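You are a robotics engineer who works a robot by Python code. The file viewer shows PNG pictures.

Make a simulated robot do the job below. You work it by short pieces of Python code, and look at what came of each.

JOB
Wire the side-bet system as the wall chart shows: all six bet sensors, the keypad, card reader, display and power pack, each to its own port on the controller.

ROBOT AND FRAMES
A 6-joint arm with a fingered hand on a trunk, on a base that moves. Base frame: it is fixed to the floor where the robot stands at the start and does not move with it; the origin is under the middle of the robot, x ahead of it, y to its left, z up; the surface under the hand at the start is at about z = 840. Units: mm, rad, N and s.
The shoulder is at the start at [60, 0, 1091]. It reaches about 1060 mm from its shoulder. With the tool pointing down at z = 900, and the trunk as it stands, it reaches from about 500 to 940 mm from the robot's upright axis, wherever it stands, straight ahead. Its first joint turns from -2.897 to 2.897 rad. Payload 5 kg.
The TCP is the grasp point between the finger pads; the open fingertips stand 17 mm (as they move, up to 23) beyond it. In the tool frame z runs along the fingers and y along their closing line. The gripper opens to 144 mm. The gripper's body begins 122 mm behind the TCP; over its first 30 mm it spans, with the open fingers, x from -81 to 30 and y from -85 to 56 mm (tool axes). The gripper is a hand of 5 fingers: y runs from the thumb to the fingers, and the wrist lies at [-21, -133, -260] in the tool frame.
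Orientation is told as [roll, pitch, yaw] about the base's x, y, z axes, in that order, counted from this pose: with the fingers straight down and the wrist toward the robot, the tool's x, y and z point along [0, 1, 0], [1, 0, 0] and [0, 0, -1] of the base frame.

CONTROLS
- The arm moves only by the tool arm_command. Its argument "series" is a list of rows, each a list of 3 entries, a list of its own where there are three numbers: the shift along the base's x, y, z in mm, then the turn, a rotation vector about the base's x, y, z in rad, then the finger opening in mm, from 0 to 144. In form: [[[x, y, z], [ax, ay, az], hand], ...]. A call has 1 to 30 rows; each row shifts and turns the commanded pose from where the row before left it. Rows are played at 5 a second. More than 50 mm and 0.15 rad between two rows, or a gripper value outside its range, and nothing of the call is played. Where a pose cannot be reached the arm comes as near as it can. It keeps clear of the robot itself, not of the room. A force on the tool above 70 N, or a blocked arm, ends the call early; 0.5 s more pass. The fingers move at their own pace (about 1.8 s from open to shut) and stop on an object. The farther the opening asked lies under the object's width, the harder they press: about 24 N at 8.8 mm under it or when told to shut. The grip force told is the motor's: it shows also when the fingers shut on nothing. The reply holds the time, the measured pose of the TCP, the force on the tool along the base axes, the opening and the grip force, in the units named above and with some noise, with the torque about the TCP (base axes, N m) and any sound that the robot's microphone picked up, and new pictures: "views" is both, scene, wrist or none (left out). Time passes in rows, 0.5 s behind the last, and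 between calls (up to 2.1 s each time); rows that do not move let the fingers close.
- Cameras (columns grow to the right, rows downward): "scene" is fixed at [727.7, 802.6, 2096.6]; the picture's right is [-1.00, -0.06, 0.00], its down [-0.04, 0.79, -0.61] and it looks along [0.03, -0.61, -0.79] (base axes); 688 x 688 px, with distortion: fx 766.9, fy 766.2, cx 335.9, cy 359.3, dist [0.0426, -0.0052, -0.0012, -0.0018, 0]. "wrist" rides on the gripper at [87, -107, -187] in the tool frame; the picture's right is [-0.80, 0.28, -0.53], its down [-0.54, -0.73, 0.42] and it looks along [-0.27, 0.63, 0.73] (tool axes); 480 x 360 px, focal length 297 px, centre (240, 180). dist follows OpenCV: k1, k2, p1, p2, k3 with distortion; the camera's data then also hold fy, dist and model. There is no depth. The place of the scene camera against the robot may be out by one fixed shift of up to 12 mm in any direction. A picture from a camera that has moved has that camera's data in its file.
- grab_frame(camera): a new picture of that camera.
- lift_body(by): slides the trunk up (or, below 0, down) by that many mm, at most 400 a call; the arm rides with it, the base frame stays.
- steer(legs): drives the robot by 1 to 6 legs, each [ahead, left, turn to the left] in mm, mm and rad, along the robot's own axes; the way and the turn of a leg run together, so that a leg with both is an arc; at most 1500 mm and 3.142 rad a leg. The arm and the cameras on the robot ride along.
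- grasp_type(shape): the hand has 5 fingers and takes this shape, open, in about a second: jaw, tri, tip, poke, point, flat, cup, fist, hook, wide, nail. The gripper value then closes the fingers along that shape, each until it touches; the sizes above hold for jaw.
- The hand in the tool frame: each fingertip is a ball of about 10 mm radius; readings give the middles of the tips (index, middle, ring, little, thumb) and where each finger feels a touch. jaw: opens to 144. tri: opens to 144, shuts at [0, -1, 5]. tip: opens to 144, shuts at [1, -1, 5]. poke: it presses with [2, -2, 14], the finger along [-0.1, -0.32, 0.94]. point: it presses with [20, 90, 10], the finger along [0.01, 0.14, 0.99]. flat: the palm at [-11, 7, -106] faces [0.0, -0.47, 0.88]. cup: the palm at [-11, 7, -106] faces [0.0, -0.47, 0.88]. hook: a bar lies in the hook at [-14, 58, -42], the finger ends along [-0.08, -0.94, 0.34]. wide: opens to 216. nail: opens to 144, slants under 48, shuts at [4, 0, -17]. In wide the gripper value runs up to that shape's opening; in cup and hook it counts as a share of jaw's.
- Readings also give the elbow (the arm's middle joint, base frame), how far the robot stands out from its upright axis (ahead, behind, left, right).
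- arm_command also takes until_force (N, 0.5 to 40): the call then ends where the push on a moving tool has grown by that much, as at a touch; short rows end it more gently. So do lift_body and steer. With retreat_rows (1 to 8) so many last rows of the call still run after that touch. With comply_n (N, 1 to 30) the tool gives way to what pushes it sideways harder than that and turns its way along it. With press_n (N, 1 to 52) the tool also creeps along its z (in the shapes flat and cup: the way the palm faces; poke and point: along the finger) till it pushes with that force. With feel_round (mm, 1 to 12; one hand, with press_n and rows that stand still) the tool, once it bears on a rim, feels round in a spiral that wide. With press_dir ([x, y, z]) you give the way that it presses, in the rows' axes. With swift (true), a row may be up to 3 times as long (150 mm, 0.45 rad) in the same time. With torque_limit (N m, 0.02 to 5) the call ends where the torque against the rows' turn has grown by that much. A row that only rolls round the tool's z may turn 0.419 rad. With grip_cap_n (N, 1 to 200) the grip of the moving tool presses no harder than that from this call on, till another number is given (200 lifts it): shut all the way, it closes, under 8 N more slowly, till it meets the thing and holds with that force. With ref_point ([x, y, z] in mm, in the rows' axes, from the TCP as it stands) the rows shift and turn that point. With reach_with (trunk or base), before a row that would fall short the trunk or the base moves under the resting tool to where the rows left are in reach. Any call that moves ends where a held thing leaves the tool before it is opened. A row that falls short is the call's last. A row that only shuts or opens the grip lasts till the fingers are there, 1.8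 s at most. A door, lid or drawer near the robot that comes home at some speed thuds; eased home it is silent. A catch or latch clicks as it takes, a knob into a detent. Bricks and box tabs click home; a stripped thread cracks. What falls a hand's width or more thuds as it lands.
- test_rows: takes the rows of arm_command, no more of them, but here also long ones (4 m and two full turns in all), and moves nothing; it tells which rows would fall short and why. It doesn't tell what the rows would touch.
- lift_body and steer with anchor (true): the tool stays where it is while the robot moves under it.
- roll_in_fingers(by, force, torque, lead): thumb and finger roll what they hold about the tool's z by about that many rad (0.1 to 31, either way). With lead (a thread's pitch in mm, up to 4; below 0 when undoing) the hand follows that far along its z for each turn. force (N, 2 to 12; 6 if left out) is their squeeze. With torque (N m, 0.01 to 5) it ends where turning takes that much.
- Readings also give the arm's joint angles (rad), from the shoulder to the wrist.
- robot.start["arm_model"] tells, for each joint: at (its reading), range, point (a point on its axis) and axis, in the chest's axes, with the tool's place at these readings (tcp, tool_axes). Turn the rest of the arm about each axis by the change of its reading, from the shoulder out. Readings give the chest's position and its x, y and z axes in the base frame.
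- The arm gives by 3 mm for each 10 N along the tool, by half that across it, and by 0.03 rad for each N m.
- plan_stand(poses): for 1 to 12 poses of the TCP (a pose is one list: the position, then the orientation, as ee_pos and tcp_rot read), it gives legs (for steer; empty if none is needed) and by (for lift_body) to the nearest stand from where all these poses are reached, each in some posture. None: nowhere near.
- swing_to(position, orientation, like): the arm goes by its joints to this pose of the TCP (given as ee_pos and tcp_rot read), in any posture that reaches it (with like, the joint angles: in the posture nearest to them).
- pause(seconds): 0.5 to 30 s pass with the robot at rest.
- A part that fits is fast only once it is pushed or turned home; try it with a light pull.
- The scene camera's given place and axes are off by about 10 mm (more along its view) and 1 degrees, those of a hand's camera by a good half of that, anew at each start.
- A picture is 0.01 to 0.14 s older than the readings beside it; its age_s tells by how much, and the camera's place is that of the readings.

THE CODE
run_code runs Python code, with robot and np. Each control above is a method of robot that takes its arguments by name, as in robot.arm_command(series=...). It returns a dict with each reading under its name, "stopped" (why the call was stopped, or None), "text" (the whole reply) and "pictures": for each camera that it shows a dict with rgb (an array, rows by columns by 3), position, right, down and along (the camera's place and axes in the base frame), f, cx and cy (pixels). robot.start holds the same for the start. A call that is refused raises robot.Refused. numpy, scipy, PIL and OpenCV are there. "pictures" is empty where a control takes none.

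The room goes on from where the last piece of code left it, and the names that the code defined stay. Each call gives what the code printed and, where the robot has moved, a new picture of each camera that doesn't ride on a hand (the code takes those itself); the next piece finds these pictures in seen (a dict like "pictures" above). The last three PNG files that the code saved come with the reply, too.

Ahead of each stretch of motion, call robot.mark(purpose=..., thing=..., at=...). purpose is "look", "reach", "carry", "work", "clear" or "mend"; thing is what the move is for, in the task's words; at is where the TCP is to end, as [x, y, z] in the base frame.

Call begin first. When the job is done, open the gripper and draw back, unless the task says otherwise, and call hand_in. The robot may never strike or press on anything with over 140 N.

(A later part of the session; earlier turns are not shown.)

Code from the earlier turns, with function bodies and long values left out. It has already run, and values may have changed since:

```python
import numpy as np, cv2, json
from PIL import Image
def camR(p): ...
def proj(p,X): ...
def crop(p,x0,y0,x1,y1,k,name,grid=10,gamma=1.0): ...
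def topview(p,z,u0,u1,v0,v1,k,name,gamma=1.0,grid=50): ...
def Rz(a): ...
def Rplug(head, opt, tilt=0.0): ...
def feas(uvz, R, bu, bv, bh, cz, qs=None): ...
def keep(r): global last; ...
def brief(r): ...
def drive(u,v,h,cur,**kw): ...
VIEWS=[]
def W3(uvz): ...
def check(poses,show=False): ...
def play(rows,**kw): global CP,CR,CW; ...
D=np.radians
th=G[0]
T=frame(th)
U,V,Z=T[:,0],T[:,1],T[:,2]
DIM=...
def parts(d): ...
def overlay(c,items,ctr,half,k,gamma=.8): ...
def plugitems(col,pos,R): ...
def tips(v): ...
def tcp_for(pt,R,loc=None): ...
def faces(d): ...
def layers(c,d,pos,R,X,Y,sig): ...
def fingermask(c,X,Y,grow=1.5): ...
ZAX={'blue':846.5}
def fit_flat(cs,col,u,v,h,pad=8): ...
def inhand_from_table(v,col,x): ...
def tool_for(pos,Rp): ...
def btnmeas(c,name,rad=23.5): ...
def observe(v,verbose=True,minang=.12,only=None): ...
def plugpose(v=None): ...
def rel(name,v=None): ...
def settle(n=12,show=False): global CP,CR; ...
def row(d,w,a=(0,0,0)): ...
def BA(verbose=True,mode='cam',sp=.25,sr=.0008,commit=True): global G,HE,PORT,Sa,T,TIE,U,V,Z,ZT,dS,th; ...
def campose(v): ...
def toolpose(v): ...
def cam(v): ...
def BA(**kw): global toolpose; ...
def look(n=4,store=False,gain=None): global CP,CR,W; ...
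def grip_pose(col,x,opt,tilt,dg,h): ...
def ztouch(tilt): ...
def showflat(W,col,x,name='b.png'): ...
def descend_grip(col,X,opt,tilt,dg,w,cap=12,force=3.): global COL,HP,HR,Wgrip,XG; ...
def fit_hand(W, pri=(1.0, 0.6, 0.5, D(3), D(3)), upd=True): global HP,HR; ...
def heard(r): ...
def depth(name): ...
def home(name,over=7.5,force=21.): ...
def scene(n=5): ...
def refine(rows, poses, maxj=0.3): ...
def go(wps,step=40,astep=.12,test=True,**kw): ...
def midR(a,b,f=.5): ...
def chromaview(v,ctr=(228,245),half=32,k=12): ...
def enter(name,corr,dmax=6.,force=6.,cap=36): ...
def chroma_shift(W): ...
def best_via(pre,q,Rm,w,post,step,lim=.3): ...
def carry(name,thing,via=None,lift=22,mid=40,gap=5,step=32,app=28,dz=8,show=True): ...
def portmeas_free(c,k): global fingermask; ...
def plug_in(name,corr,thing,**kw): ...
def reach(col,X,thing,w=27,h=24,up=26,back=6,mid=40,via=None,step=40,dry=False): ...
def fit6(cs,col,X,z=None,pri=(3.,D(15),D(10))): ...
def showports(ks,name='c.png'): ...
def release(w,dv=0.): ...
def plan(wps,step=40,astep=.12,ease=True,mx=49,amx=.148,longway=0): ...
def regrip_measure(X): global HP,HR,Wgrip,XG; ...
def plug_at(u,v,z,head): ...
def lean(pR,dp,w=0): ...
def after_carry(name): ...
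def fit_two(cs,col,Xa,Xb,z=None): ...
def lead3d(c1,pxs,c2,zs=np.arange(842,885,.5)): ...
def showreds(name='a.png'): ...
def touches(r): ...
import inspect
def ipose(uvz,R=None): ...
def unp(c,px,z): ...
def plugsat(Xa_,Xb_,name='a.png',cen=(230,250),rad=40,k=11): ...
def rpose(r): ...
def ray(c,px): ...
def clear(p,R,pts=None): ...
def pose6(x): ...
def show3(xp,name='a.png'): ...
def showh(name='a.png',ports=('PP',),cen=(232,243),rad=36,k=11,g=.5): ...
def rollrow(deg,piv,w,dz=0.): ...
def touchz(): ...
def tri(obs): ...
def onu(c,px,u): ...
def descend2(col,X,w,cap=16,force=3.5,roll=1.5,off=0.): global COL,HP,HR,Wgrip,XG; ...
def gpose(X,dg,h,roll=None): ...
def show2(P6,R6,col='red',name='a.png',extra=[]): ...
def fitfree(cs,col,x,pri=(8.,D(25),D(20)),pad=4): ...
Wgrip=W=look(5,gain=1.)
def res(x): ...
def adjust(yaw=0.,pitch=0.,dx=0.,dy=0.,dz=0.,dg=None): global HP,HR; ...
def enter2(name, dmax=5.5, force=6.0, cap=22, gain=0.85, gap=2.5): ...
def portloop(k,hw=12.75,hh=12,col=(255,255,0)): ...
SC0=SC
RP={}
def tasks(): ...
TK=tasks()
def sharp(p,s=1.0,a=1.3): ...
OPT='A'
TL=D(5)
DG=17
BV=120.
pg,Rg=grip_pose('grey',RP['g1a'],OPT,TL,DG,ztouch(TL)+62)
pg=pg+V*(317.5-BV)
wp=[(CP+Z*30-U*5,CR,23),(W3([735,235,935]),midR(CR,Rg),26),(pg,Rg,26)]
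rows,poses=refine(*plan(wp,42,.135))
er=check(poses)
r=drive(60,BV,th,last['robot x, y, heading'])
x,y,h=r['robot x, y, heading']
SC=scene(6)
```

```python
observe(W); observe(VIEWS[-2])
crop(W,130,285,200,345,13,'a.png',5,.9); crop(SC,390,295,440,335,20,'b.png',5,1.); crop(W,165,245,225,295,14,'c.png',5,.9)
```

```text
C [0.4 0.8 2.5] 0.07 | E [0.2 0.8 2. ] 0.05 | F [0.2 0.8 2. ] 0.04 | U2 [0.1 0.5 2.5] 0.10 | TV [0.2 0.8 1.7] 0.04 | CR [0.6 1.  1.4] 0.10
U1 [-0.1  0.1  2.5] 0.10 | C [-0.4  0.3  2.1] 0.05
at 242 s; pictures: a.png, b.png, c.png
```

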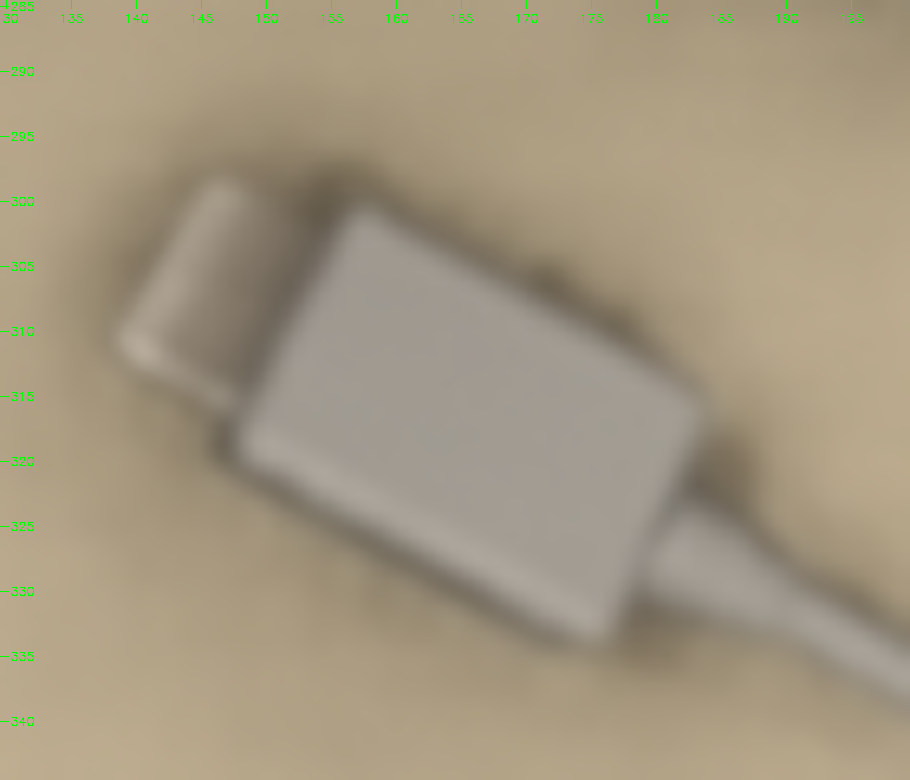

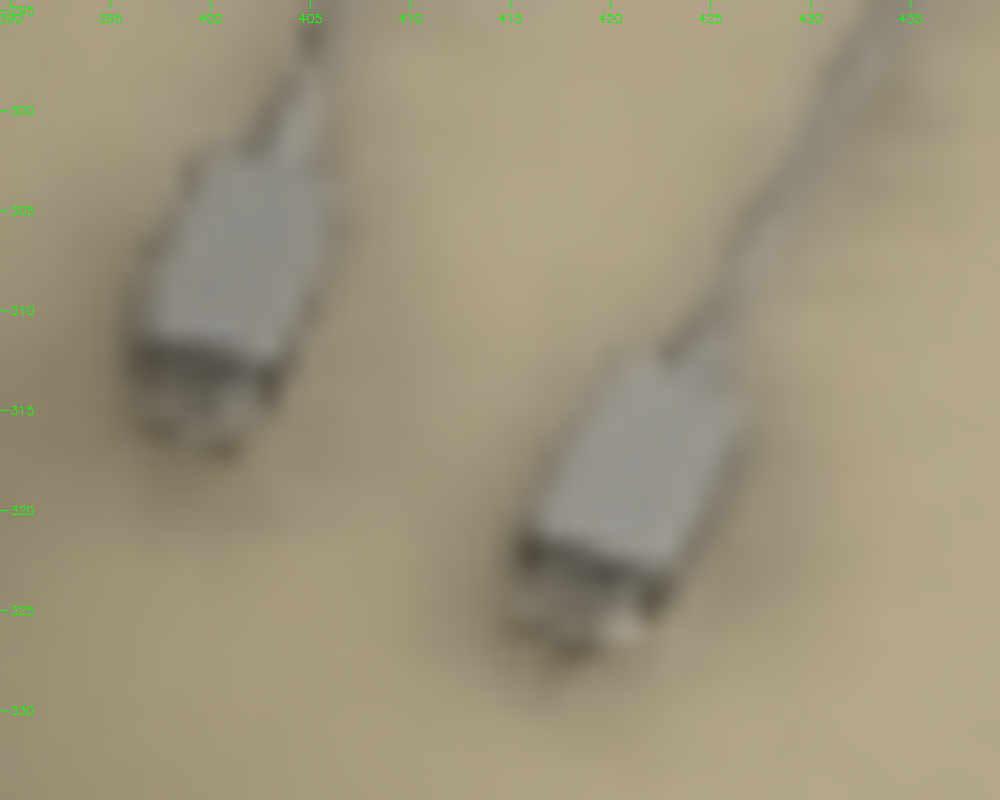

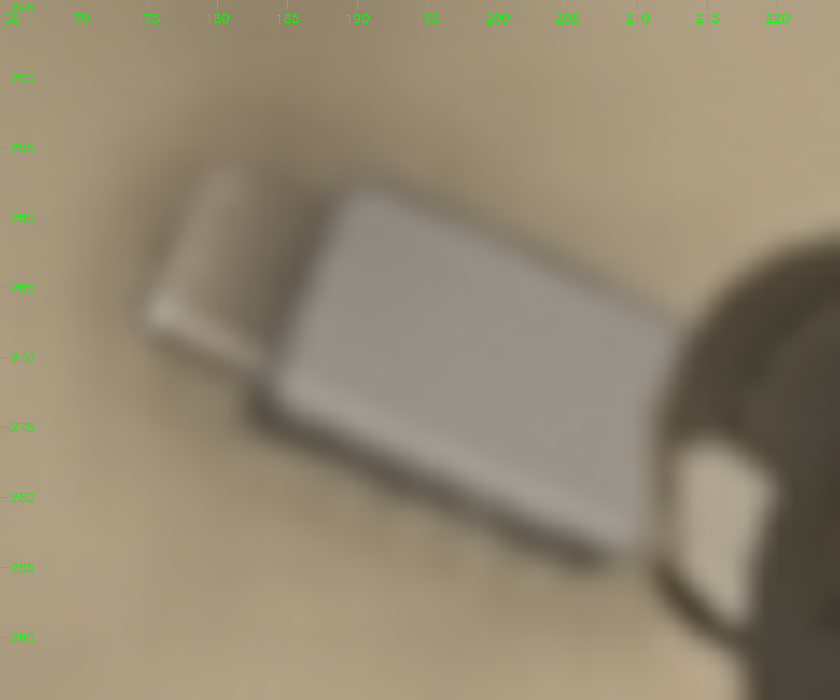

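```python
c=cam(W)
for a,b in[((157.2,299.3),(415.8,321.0)),((147.3,319.6),(422.9,323.2)),((184.2,315.5),(420.6,311.3)),((176.2,335.0),(427.3,313.8)),((190,257.3),(396.5,311.1)),((183.8,273.3),(403.6,312.5))]: print(tri([(c,a),(SC,b)]))
for z in(848,):print([unp(c,px,z) for px in[(146.3,297.3),(138.3,311.6),(180.5,256.3),(174.6,267.6)]])
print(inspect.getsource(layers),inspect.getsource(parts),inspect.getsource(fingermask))
im=c['f32']; print(im[315,165],im[290,120],im[266,198],im[305,148])
```

```text
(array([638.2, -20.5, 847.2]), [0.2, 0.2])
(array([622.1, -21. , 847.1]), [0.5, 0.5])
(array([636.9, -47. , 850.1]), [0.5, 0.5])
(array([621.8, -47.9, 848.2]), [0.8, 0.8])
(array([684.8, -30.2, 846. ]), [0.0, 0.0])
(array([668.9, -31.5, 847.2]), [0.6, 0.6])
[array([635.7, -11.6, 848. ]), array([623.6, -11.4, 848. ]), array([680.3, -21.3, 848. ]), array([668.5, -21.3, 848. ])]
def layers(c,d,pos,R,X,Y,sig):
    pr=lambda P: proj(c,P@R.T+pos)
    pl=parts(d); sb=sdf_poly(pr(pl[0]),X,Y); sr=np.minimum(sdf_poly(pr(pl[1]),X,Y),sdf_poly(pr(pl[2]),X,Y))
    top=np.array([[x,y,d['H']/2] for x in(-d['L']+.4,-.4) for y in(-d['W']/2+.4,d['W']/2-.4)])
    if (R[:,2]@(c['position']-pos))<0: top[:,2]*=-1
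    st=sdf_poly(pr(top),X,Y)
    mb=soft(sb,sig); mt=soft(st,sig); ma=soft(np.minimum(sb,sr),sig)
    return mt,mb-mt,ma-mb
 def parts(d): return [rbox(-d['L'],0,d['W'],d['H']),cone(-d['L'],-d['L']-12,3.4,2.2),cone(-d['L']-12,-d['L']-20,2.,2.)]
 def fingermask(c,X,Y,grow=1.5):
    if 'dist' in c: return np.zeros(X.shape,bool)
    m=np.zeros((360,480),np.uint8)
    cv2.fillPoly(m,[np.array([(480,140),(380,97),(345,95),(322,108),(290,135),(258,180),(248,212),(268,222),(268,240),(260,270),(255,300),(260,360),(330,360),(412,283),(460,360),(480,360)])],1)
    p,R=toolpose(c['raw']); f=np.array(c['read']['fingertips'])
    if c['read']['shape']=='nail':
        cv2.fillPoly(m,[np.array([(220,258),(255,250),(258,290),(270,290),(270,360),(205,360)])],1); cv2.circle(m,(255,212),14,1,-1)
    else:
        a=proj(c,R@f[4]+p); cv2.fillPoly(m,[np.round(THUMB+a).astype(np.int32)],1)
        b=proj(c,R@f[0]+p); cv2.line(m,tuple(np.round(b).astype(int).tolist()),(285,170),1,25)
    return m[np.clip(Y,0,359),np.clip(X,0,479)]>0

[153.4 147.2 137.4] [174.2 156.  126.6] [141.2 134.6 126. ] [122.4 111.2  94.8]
at 242 s; pictures: none, as the robot has not moved
```

```python
c0=cam(VIEWS[-2]); crop(VIEWS[-2],325,330,385,360,14,'c.png',5,.9)
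def boxit(X,H,col='grey',L=27,Wd=16):
    R=Rz(th+X[2]); P=W3([X[0],X[1],840]); return [('box',np.array([[x,y,z] for x in(-L,0) for y in(-Wd/2,Wd/2) for z in(0,H)])@R.T+P,(0,255,0))]
ims=[]
for H in(8,12):
    a=unp(c,(190,257.3),840+H); b=unp(c,(183.8,273.3),840+H); X=np.r_[(a[:2]+b[:2])/2,D(92.5)]; print(H,X[:2],np.linalg.norm(a-b))
    ims.append(np.vstack([overlay(c,boxit(X,H),(194,270),22,14,.9),overlay(c0,boxit(X,H),(352,348),22,14,.9)]))
Image.fromarray(np.hstack(ims)).save('a.png')
```

```text
8 [676.  -30.5] 16.061133210331082
12 [674.45 -29.75] 15.753729717117716
at 242 s; pictures: c.png, a.png
```

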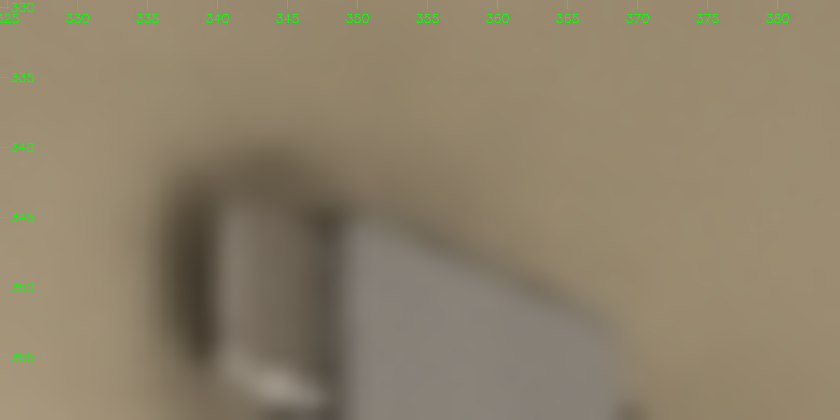

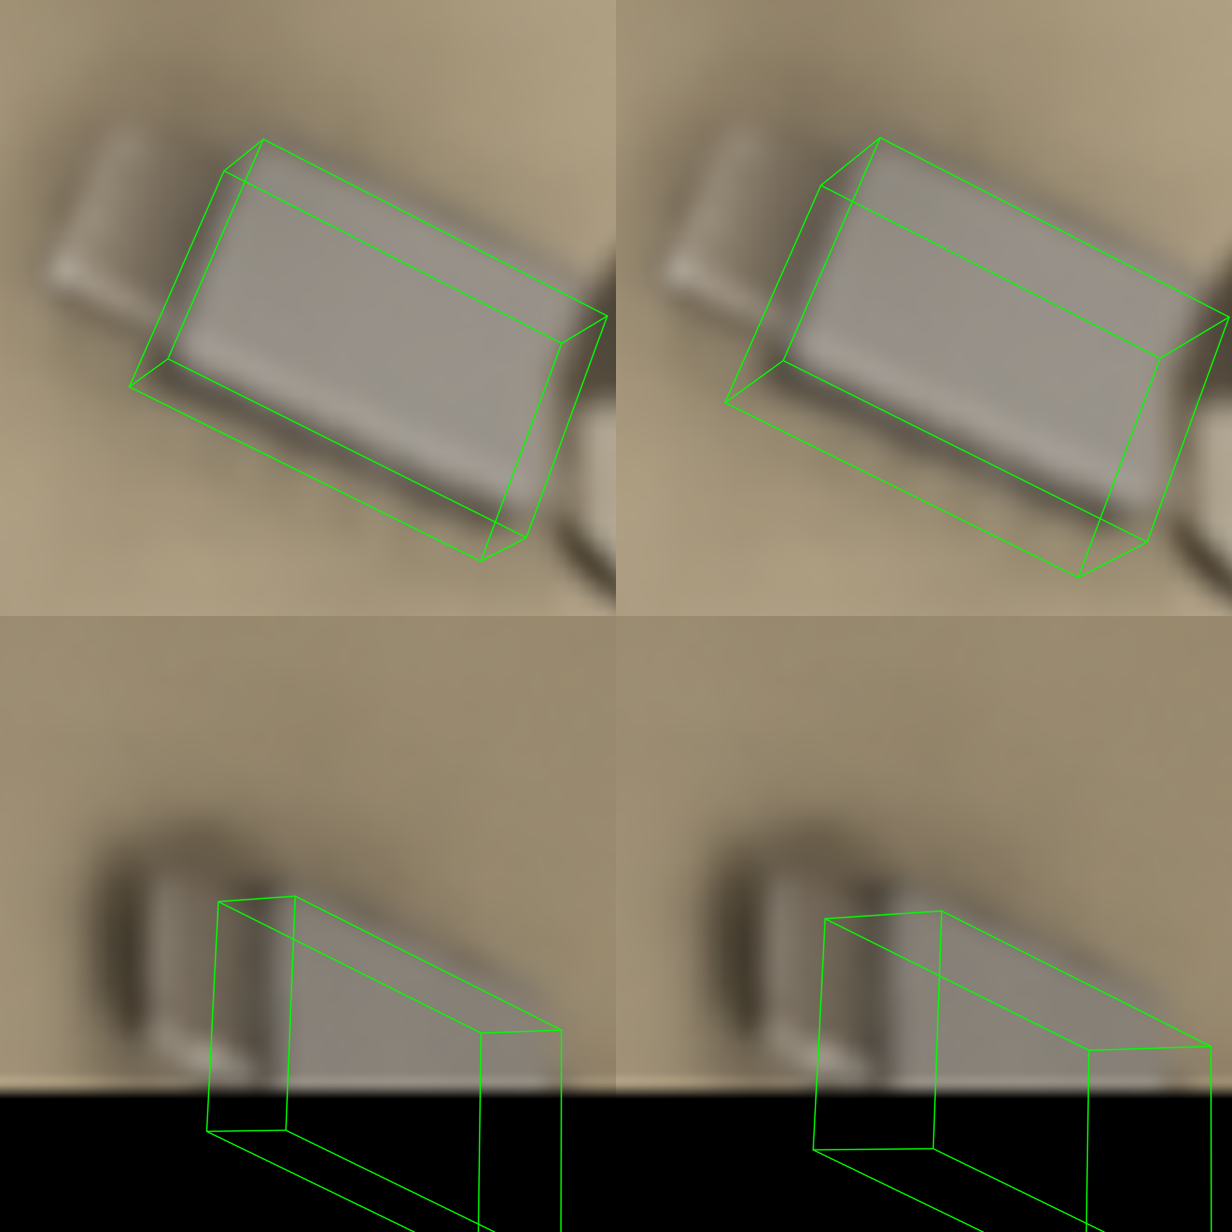

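```python
DIM['grey'].update(L=27.,W=16.,H=8.,tl=10.,tw=12.,th=4.5); ZAX['grey']=844.
Xg=np.array([676.3,-30.3,D(92.5)]); Xg2=np.array([629.6,-20.9,D(88.5)])
r=keep(robot.grasp_type(shape='nail')); brief(r); CW=r['gripper_width']; look(1,gain=1.)
NPIN=np.array([3.,-.6,0.])
def npose(X,dg,h,opt=None,tilt=0.):
    R=Rplug(X[2],opt or OPT,tilt); return tcp_for(W3([X[0]-dg*np.cos(X[2]),X[1]-dg*np.sin(X[2]),840+h]),R,NPIN),R
DG=18; TL=0.
pg,Rg=npose(Xg,DG,22)
rows,_=plan([(pg+Z*30,Rg,70),(pg+Z*12,Rg,30),(pg,Rg,25)],step=9,astep=.05,ease=False); print(len(rows))
r=play(rows); brief(r); print(r['fingertips'])
look(5,store=True); print('err',((toolpose(W)[0]-CP)@T).round(1),(tips(W)@T).round(1)); crop(W,0,0,480,360,3,'a.png',20,.8)
Image.fromarray(overlay(cam(W),boxit(Xg,8)+boxit(Xg2,8),(215,265),70,7,.8)).save('b.png')
```

```text
t 243.2 uvz [681.1 -47.  918.9] rot [0.092, 0.0, -0.316] F(uvz) [-0.2 -0.4  1.1] w 131.1 g 0.1 stop None
7
t 245.3 uvz [677.5 -49.4 862.1] rot [0.003, -0.004, -0.314] F(uvz) [0.5 0.1 0.1] w 33.1 g 0.0 stop None
[[2.8, 24.1, -16.4], [-11.9, -4.9, -66.8], [-35.5, -9.7, -78.5], [-51.8, -12.3, -88.5], [2.0, -30.1, -17.1]]
err [-0.7  1.4  0. ] [[701.  -46.1 878.5]
 [646.9 -49.1 879. ]]
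at 246 s; pictures: scene, a.png, b.png
```

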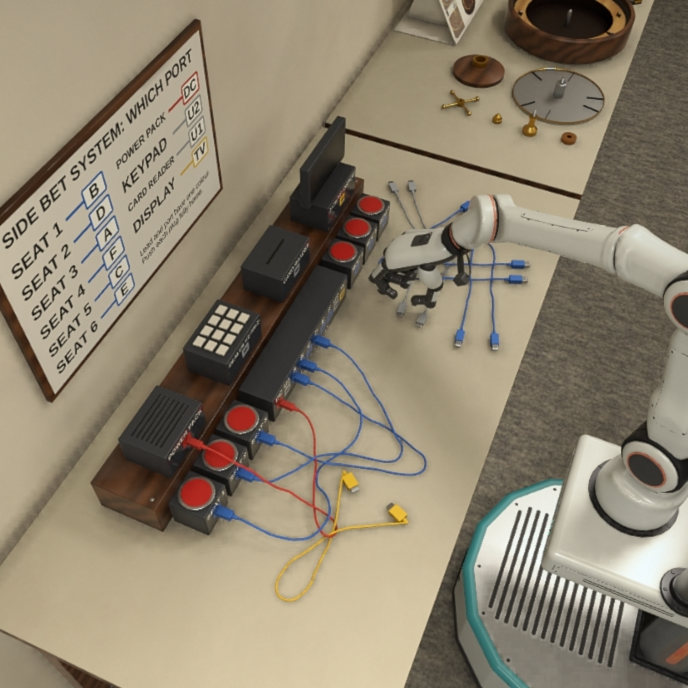

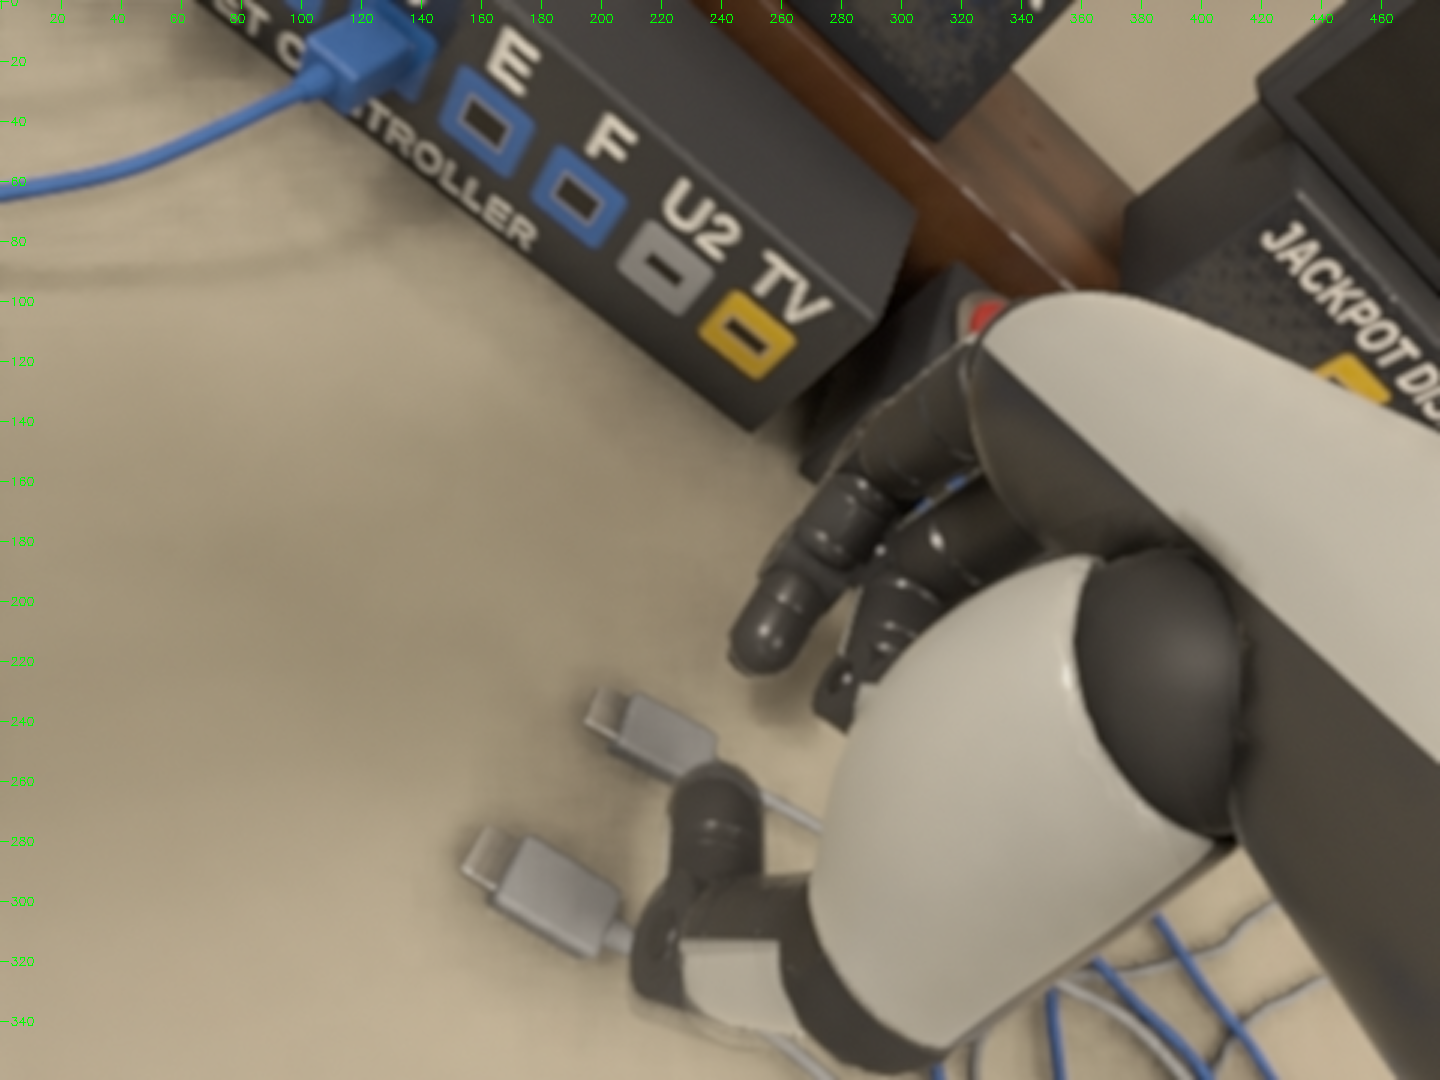

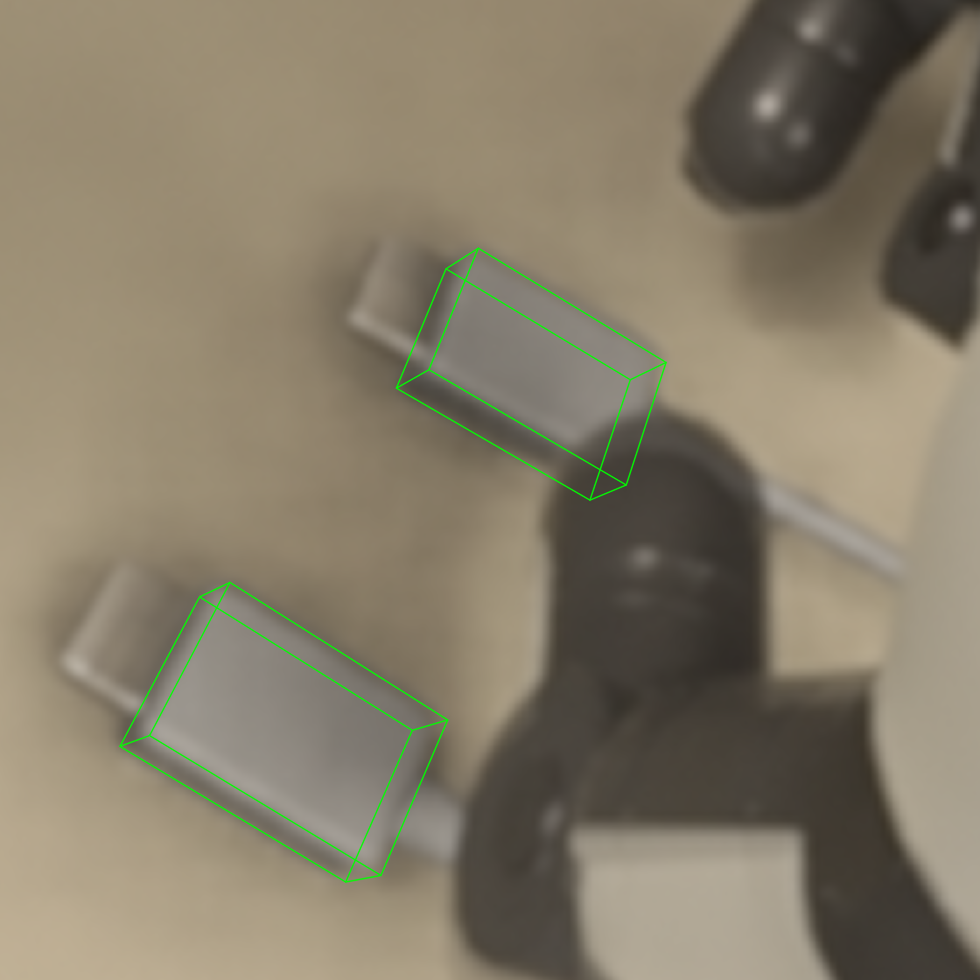

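```python
look(1,gain=.7)
pg,Rg=npose(Xg,DG,10); pg=pg+U*1.
rows,_=plan([(pg,Rg,25)],step=7,ease=False); rows+=[row([0,0,-3],25)]*7
r=play(rows,until_force=3.); brief(r); print(r['fingertips'],r.get('touch'))
look(4,gain=1.); print((tips(W)@T).round(1),touchz())
Image.fromarray(overlay(cam(W),boxit(Xg,8)+boxit(Xg2,8),(235,255),70,7,.7)).save('b.png'); SC=scene(5); crop(SC,370,260,450,335,10,'a.png',10,.7)
```

```text
t 247.8 uvz [678.6 -51.9 836.7] rot [-0.001, 0.005, -0.314] F(uvz) [-0.2  0.   0.6] w 26.2 g 0.1 stop stopped in row 9: the force on the tool changed by as much as was asked; the commanded pose now lies on the row's line, as far along as the tool got
[[4.3, 23.3, -16.3], [-11.9, -4.9, -66.8], [-35.0, -9.9, -77.8], [-51.2, -12.0, -88.7], [2.6, -24.1, -17.5]] None
[[701.8 -46.3 852.9]
 [654.5 -50.  854.4]] []
at 248 s; pictures: scene, b.png, a.png
```

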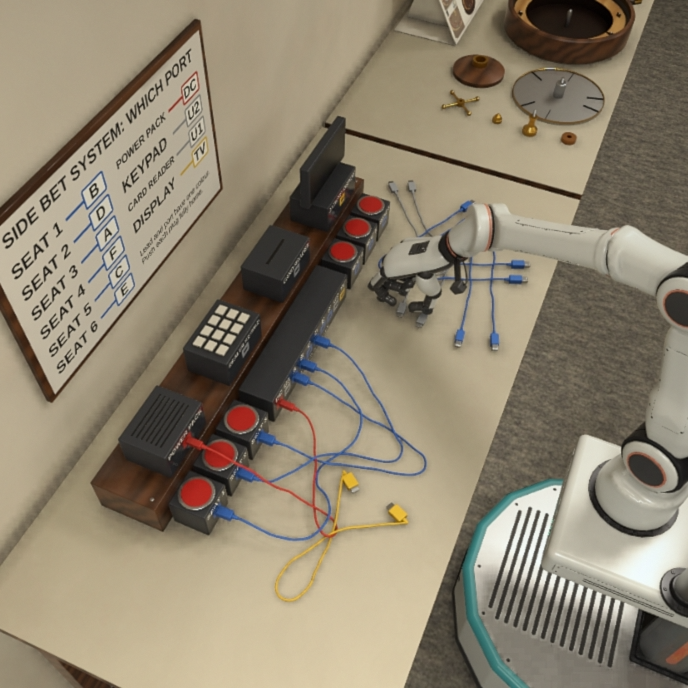

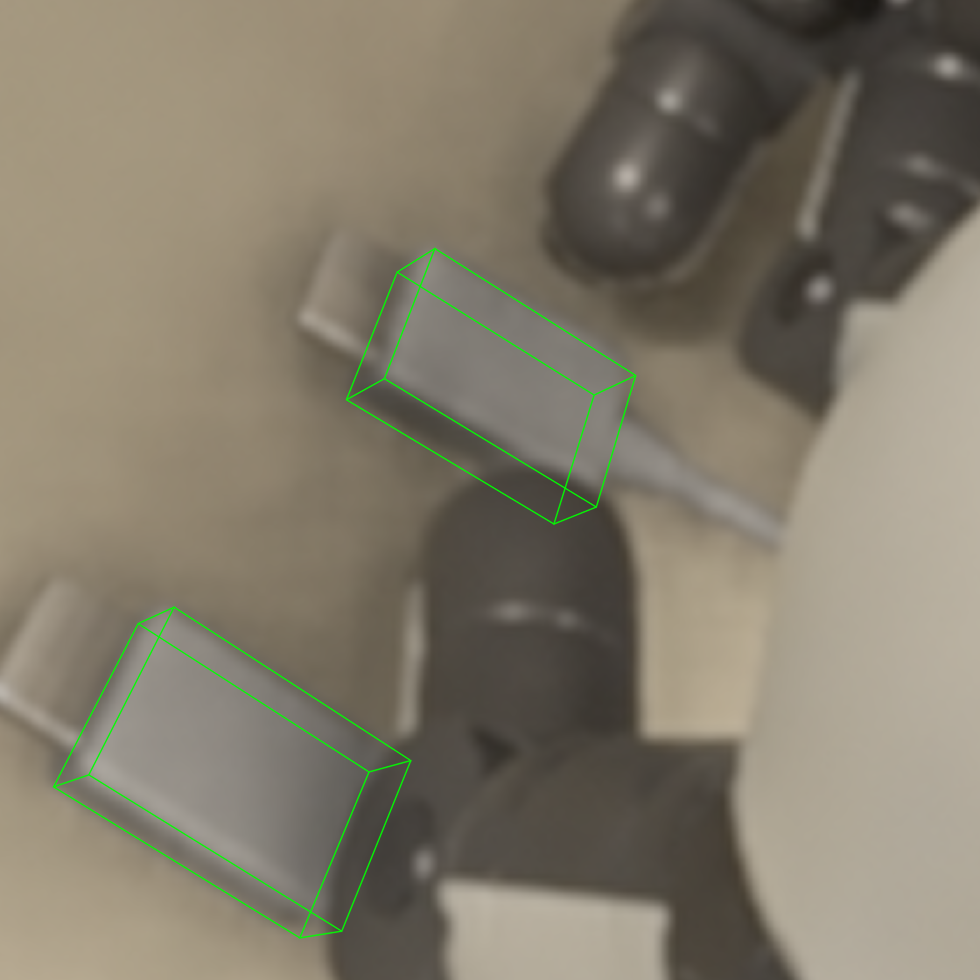

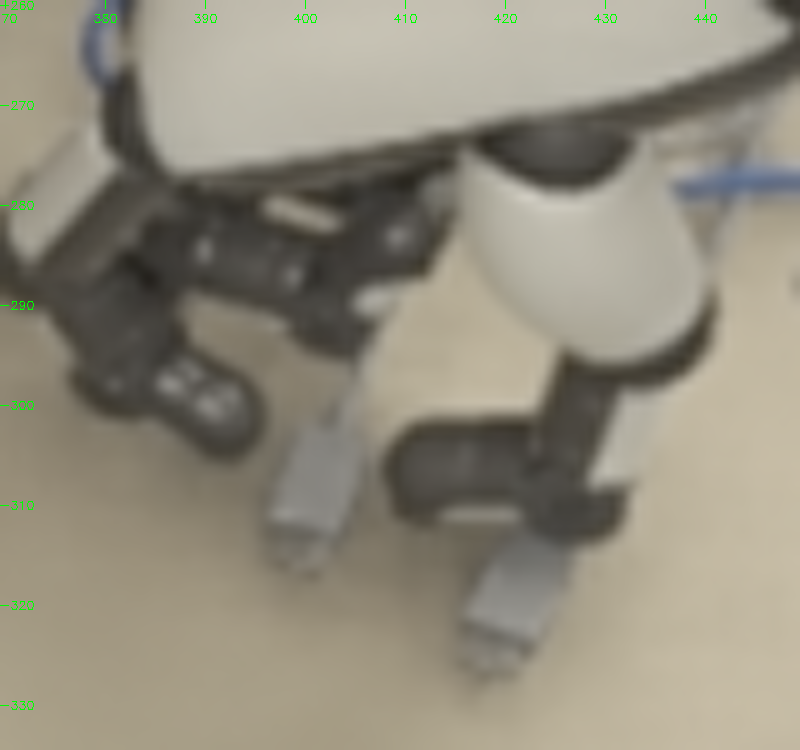

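```python
r=play([row([0,0,0],0)],grip_cap_n=5,press_n=3.); brief(r); print(r['fingertips'],r.get('touch'))
look(5,gain=1.); print((tips(W)@T).round(1),touchz())
Image.fromarray(overlay(cam(W),boxit(Xg,8),(235,250),45,10,.7)).save('b.png'); SC=scene(5); crop(SC,370,260,450,335,10,'a.png',10,.7)
```

```text
t 249.7 uvz [679.  -51.4 835.9] rot [-0.001, 0.003, -0.314] F(uvz) [0.  0.8 3.1] w 12.4 g 5.1 stop None
[[4.3, 14.7, -16.2], [-11.7, -5.6, -79.4], [-36.1, -9.0, -88.9], [-51.8, -8.9, -96.6], [2.3, -18.5, -18.9]] [[1.9, 7.0, -13.2], None, None, None, [2.6, -10.5, -14.6]]
[[693.9 -46.4 852.3]
 [660.8 -49.7 855.1]] [array([686.3, -49.1, 849.3]), array([668.8, -49.1, 850.8])]
at 250 s; pictures: scene, b.png, a.png
```

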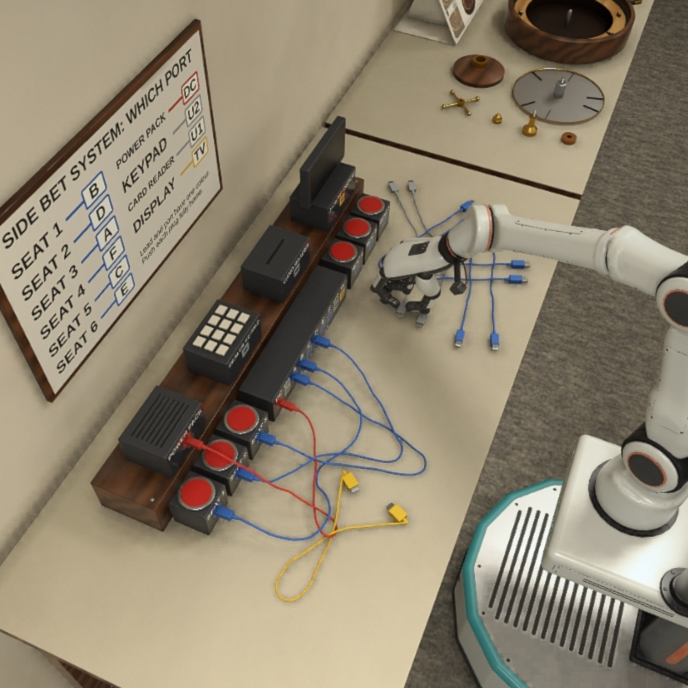

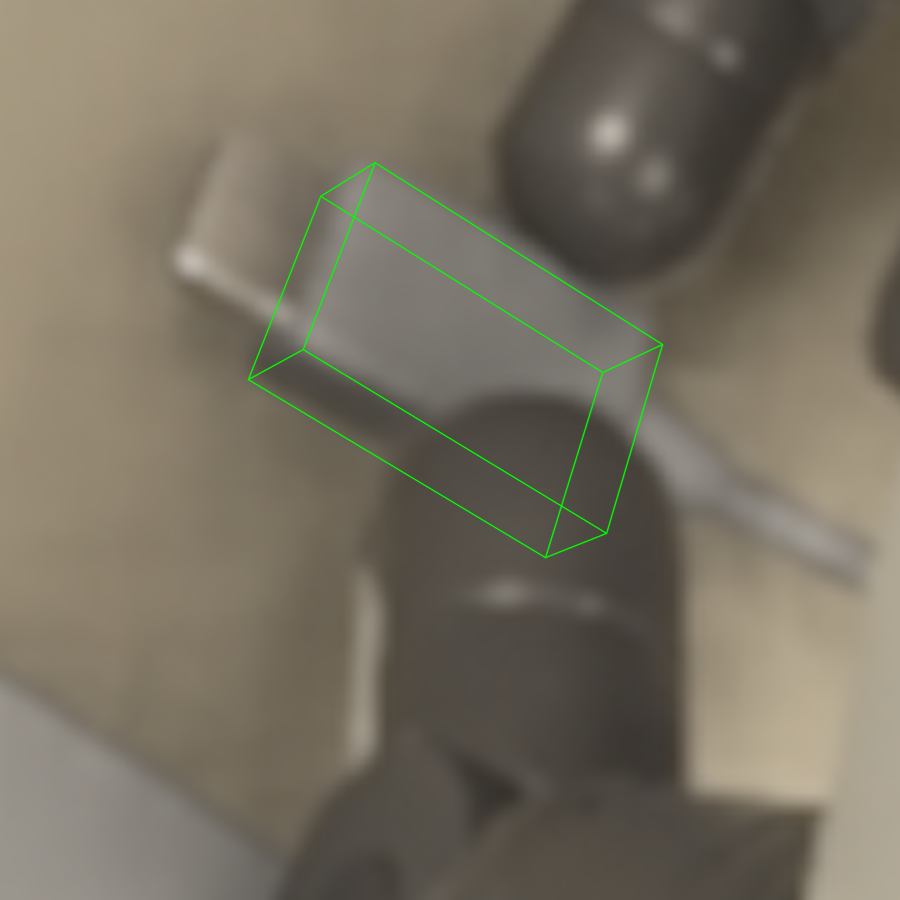

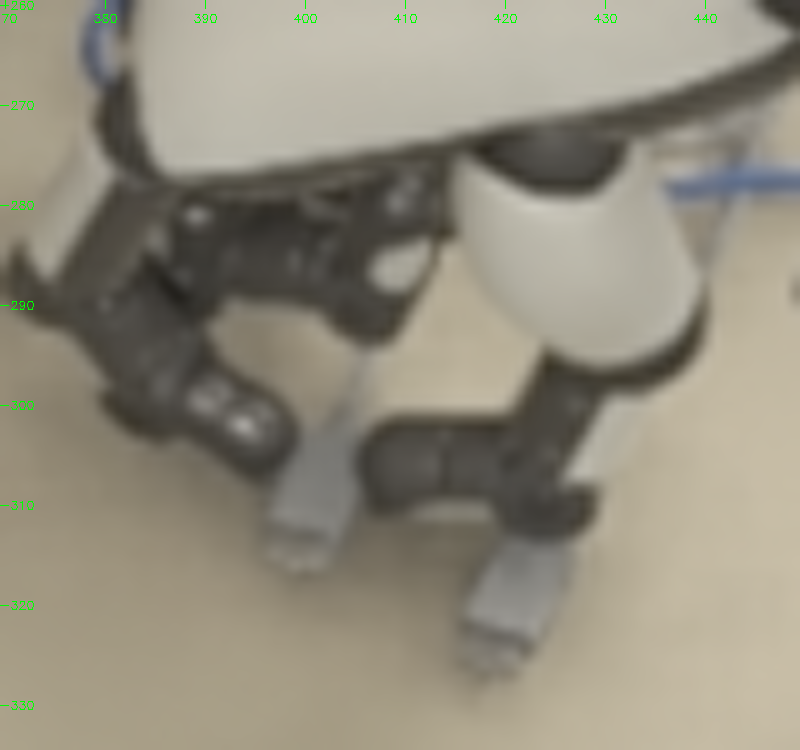

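```python
COL='grey'; Wgrip=W; XG=Xg.copy(); HP,HR=inhand_from_table(W,'grey',XG); print(HP)
robot.mark(purpose="carry",thing="grey card reader plug (for U1)",at=(CP+Z*16).round().tolist())
r=play([row([0,0,8],0)]*2+[row([0,0,4],0)]); brief(r); print(r['fingertips'],r.get('touch'))
look(5,gain=1.); print((tips(W)@T).round(1),touchz()); showh(ports=(),cen=(235,250),rad=40,k=10,g=.7); SC=scene(5); crop(SC,370,260,450,335,10,'b.png',10,.7)
```

```text
[21.098 -2.2   -7.897]
t 250.8 uvz [680.1 -51.5 855.9] rot [-0.001, 0.003, -0.314] F(uvz) [ 0.5 -0.   0.4] w 11.5 g 5.0 stop None
[[4.3, 14.7, -16.2], [-11.2, -3.8, -81.3], [-35.3, -7.1, -91.0], [-51.8, -7.9, -98.0], [3.2, -18.0, -17.9]] [[1.0, 7.4, -10.2], None, None, None, [0.3, -9.8, -9.2]]
[[694.1 -46.4 871.5]
 [661.5 -48.9 873.3]] [array([686.9, -50. , 865.5]), array([669.8, -51.4, 864.6])]
at 251 s; pictures: scene, a.png, b.png
```

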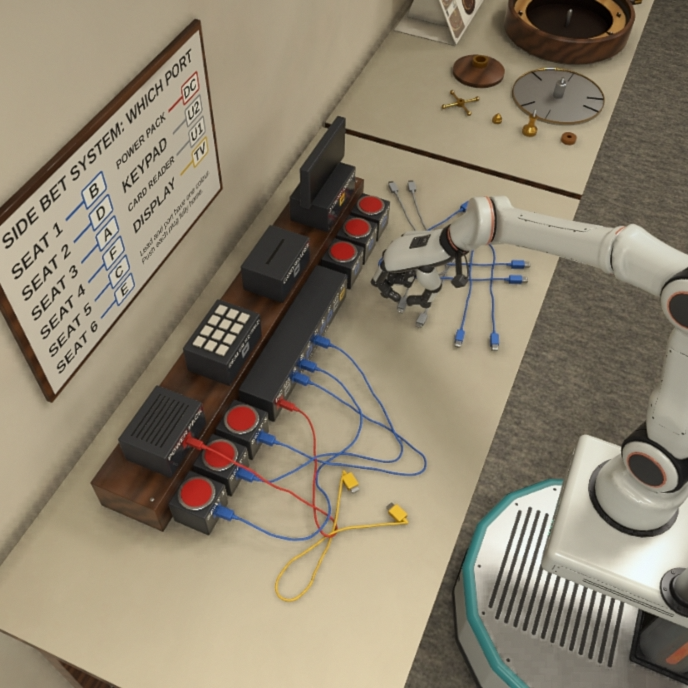

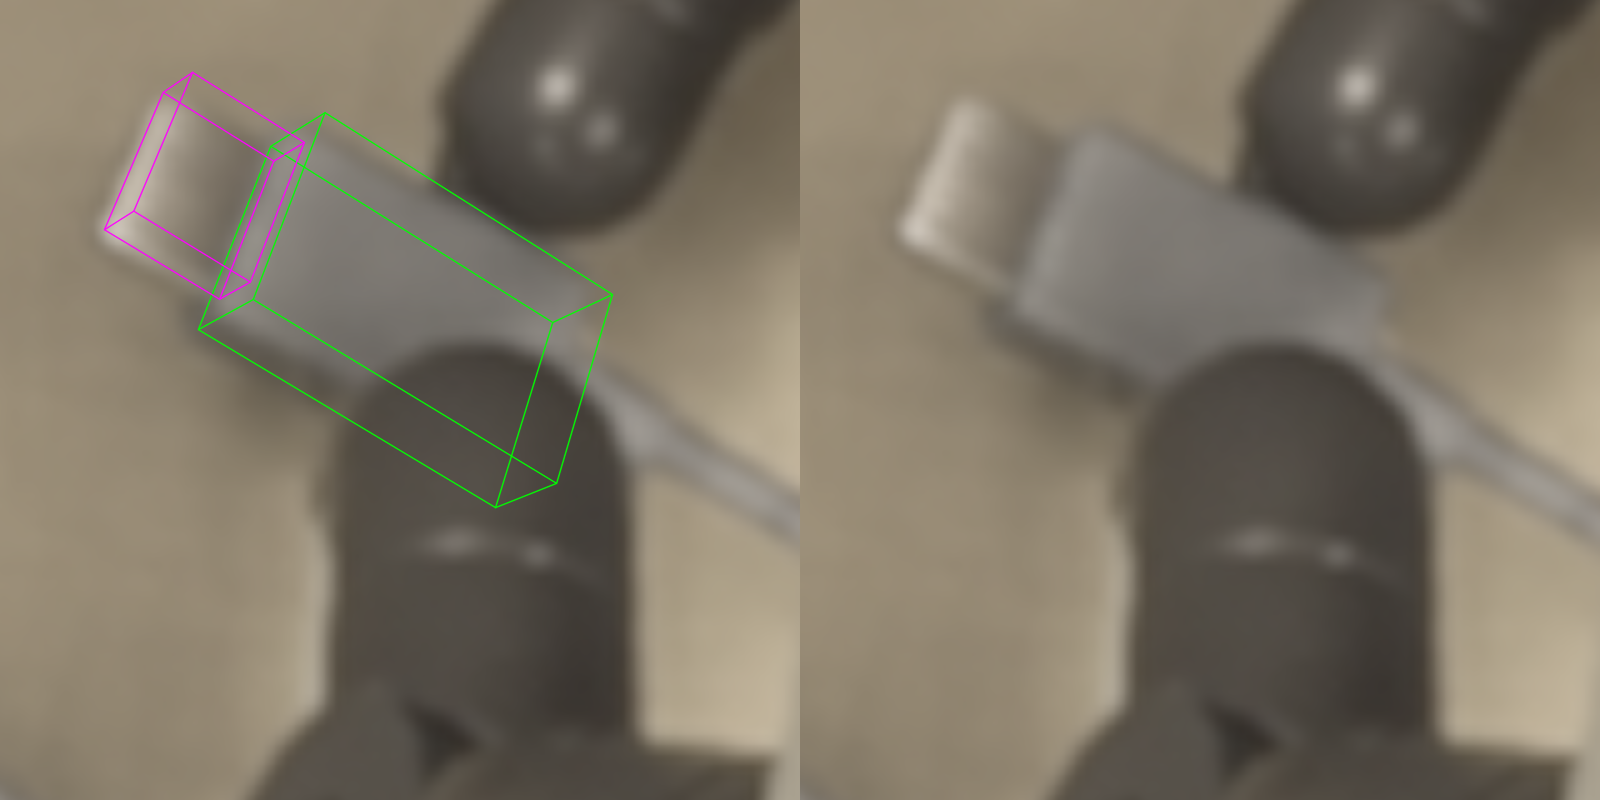

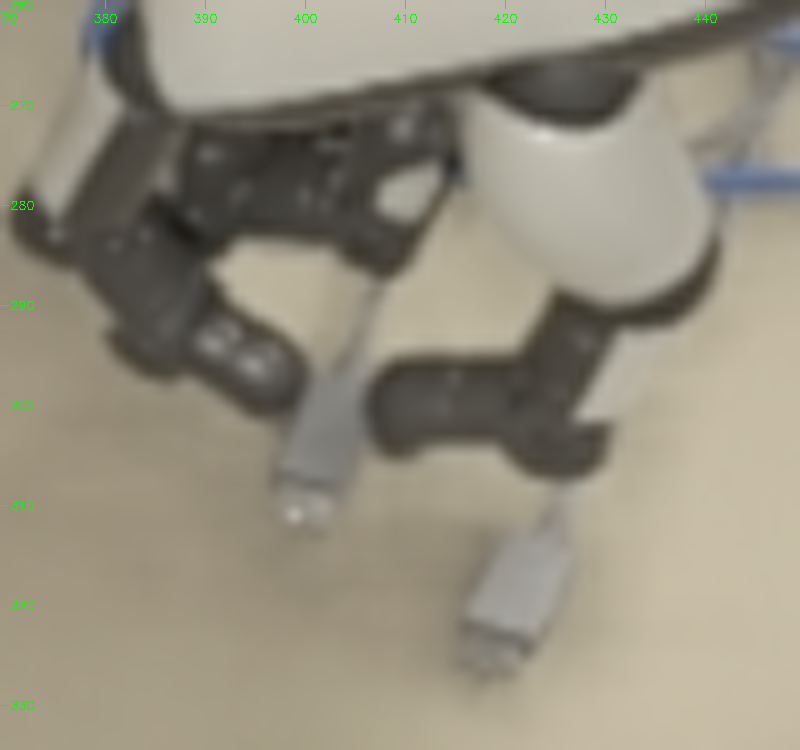

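```python
pt,Rt=tool_for(W3([Xg2[0],Xg2[1]+1.,844+8+9]),Rz(th+Xg2[2]))
robot.mark(purpose="carry",thing="grey plug: rest it on its twin for a narrow pinch",at=(pt-Z*8).round().tolist())
rows,_=plan([((CP+pt)/2+Z*3,midR(CR,Rt),0),(pt,Rt,0)],step=20)
r=play(rows); brief(r); look(3,gain=1.); print(r.get('touch'),'plug',(plugpose(W)[0]@T).round(1))
SC=scene(3); c=cam(W); P_,R_=plugpose(W)
Image.fromarray(np.hstack([overlay(c,plugitems('grey',P_,R_)+[(k,p_,(0,255,255)) for k,p_,_ in boxit(Xg2,8)],(228,252),42,9,.7),overlay(c,[],(228,252),42,9,.7)])).save('a.png')
```

```text
t 252.1 uvz [631.3 -41.3 853.2] rot [-0.004, 0.0, -0.378] F(uvz) [ 0.4 -0.  -0.5] w 11.5 g 5.0 stop None
[[0.8, 6.8, -9.7], None, None, None, [-1.0, -9.9, -8.5]] plug [629.2 -20.  860.5]
at 252 s; pictures: scene, a.png
```

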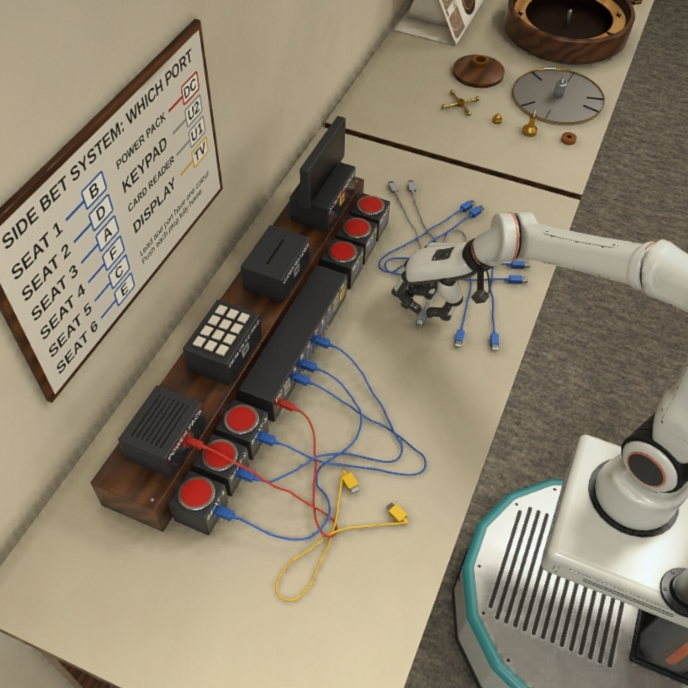

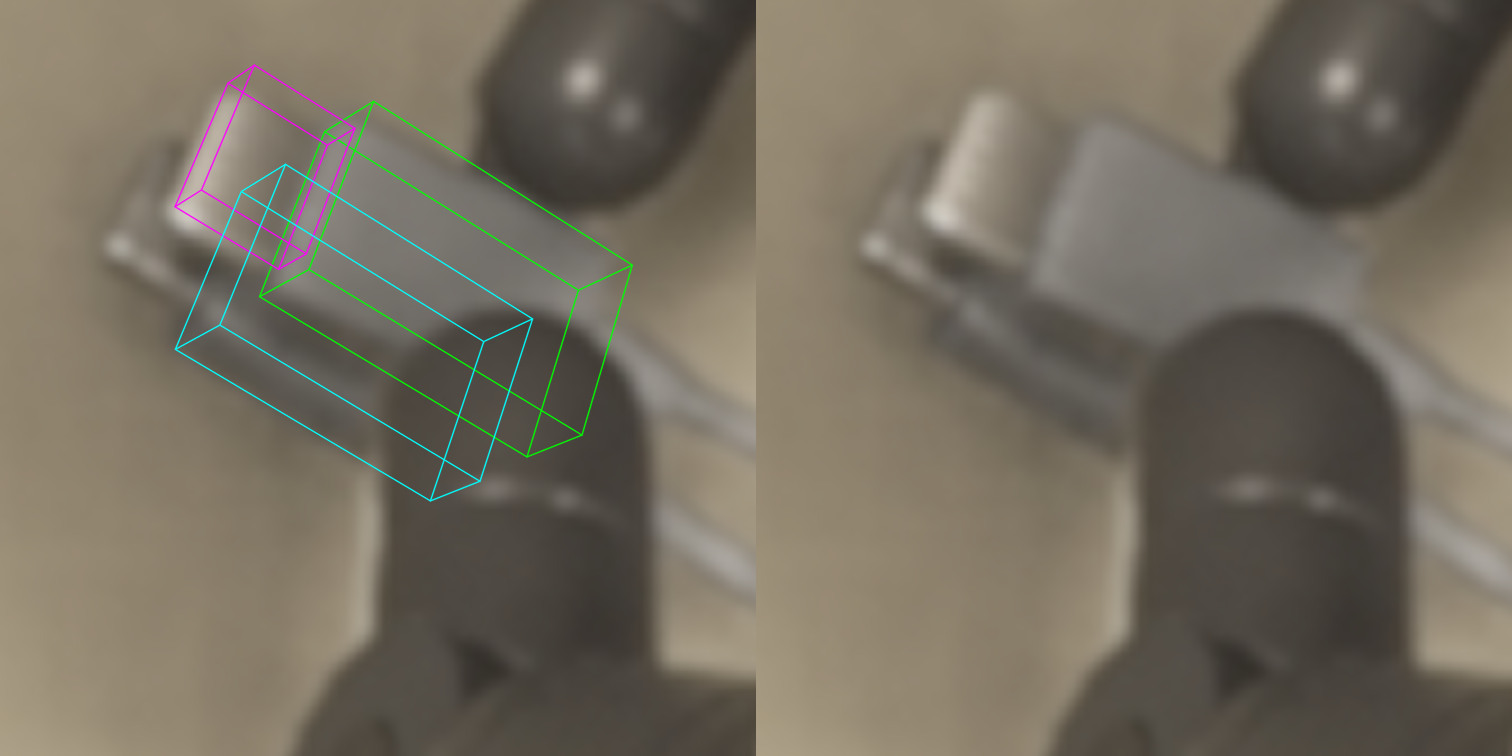

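```python
import inspect
look(4); crop(W,0,0,480,360,3,'a.png',20,.7)
SC=scene(4); topview(SC,845,380,900,-480,560,1.3,'b.png',grid=50)
print((toolpose(W)[0]@T).round(1), CP@T, last['fingertips'], last['gripper_width'])
```

```text
[630.9 -41.2 852.7] [630.934 -41.159 852.7  ] [[4.3, 14.7, -16.2], [-11.2, -3.8, -81.3], [-35.3, -7.1, -91.0], [-51.8, -7.9, -98.0], [3.2, -18.0, -17.9]] 11.5
at 252 s; pictures: a.png, b.png
```

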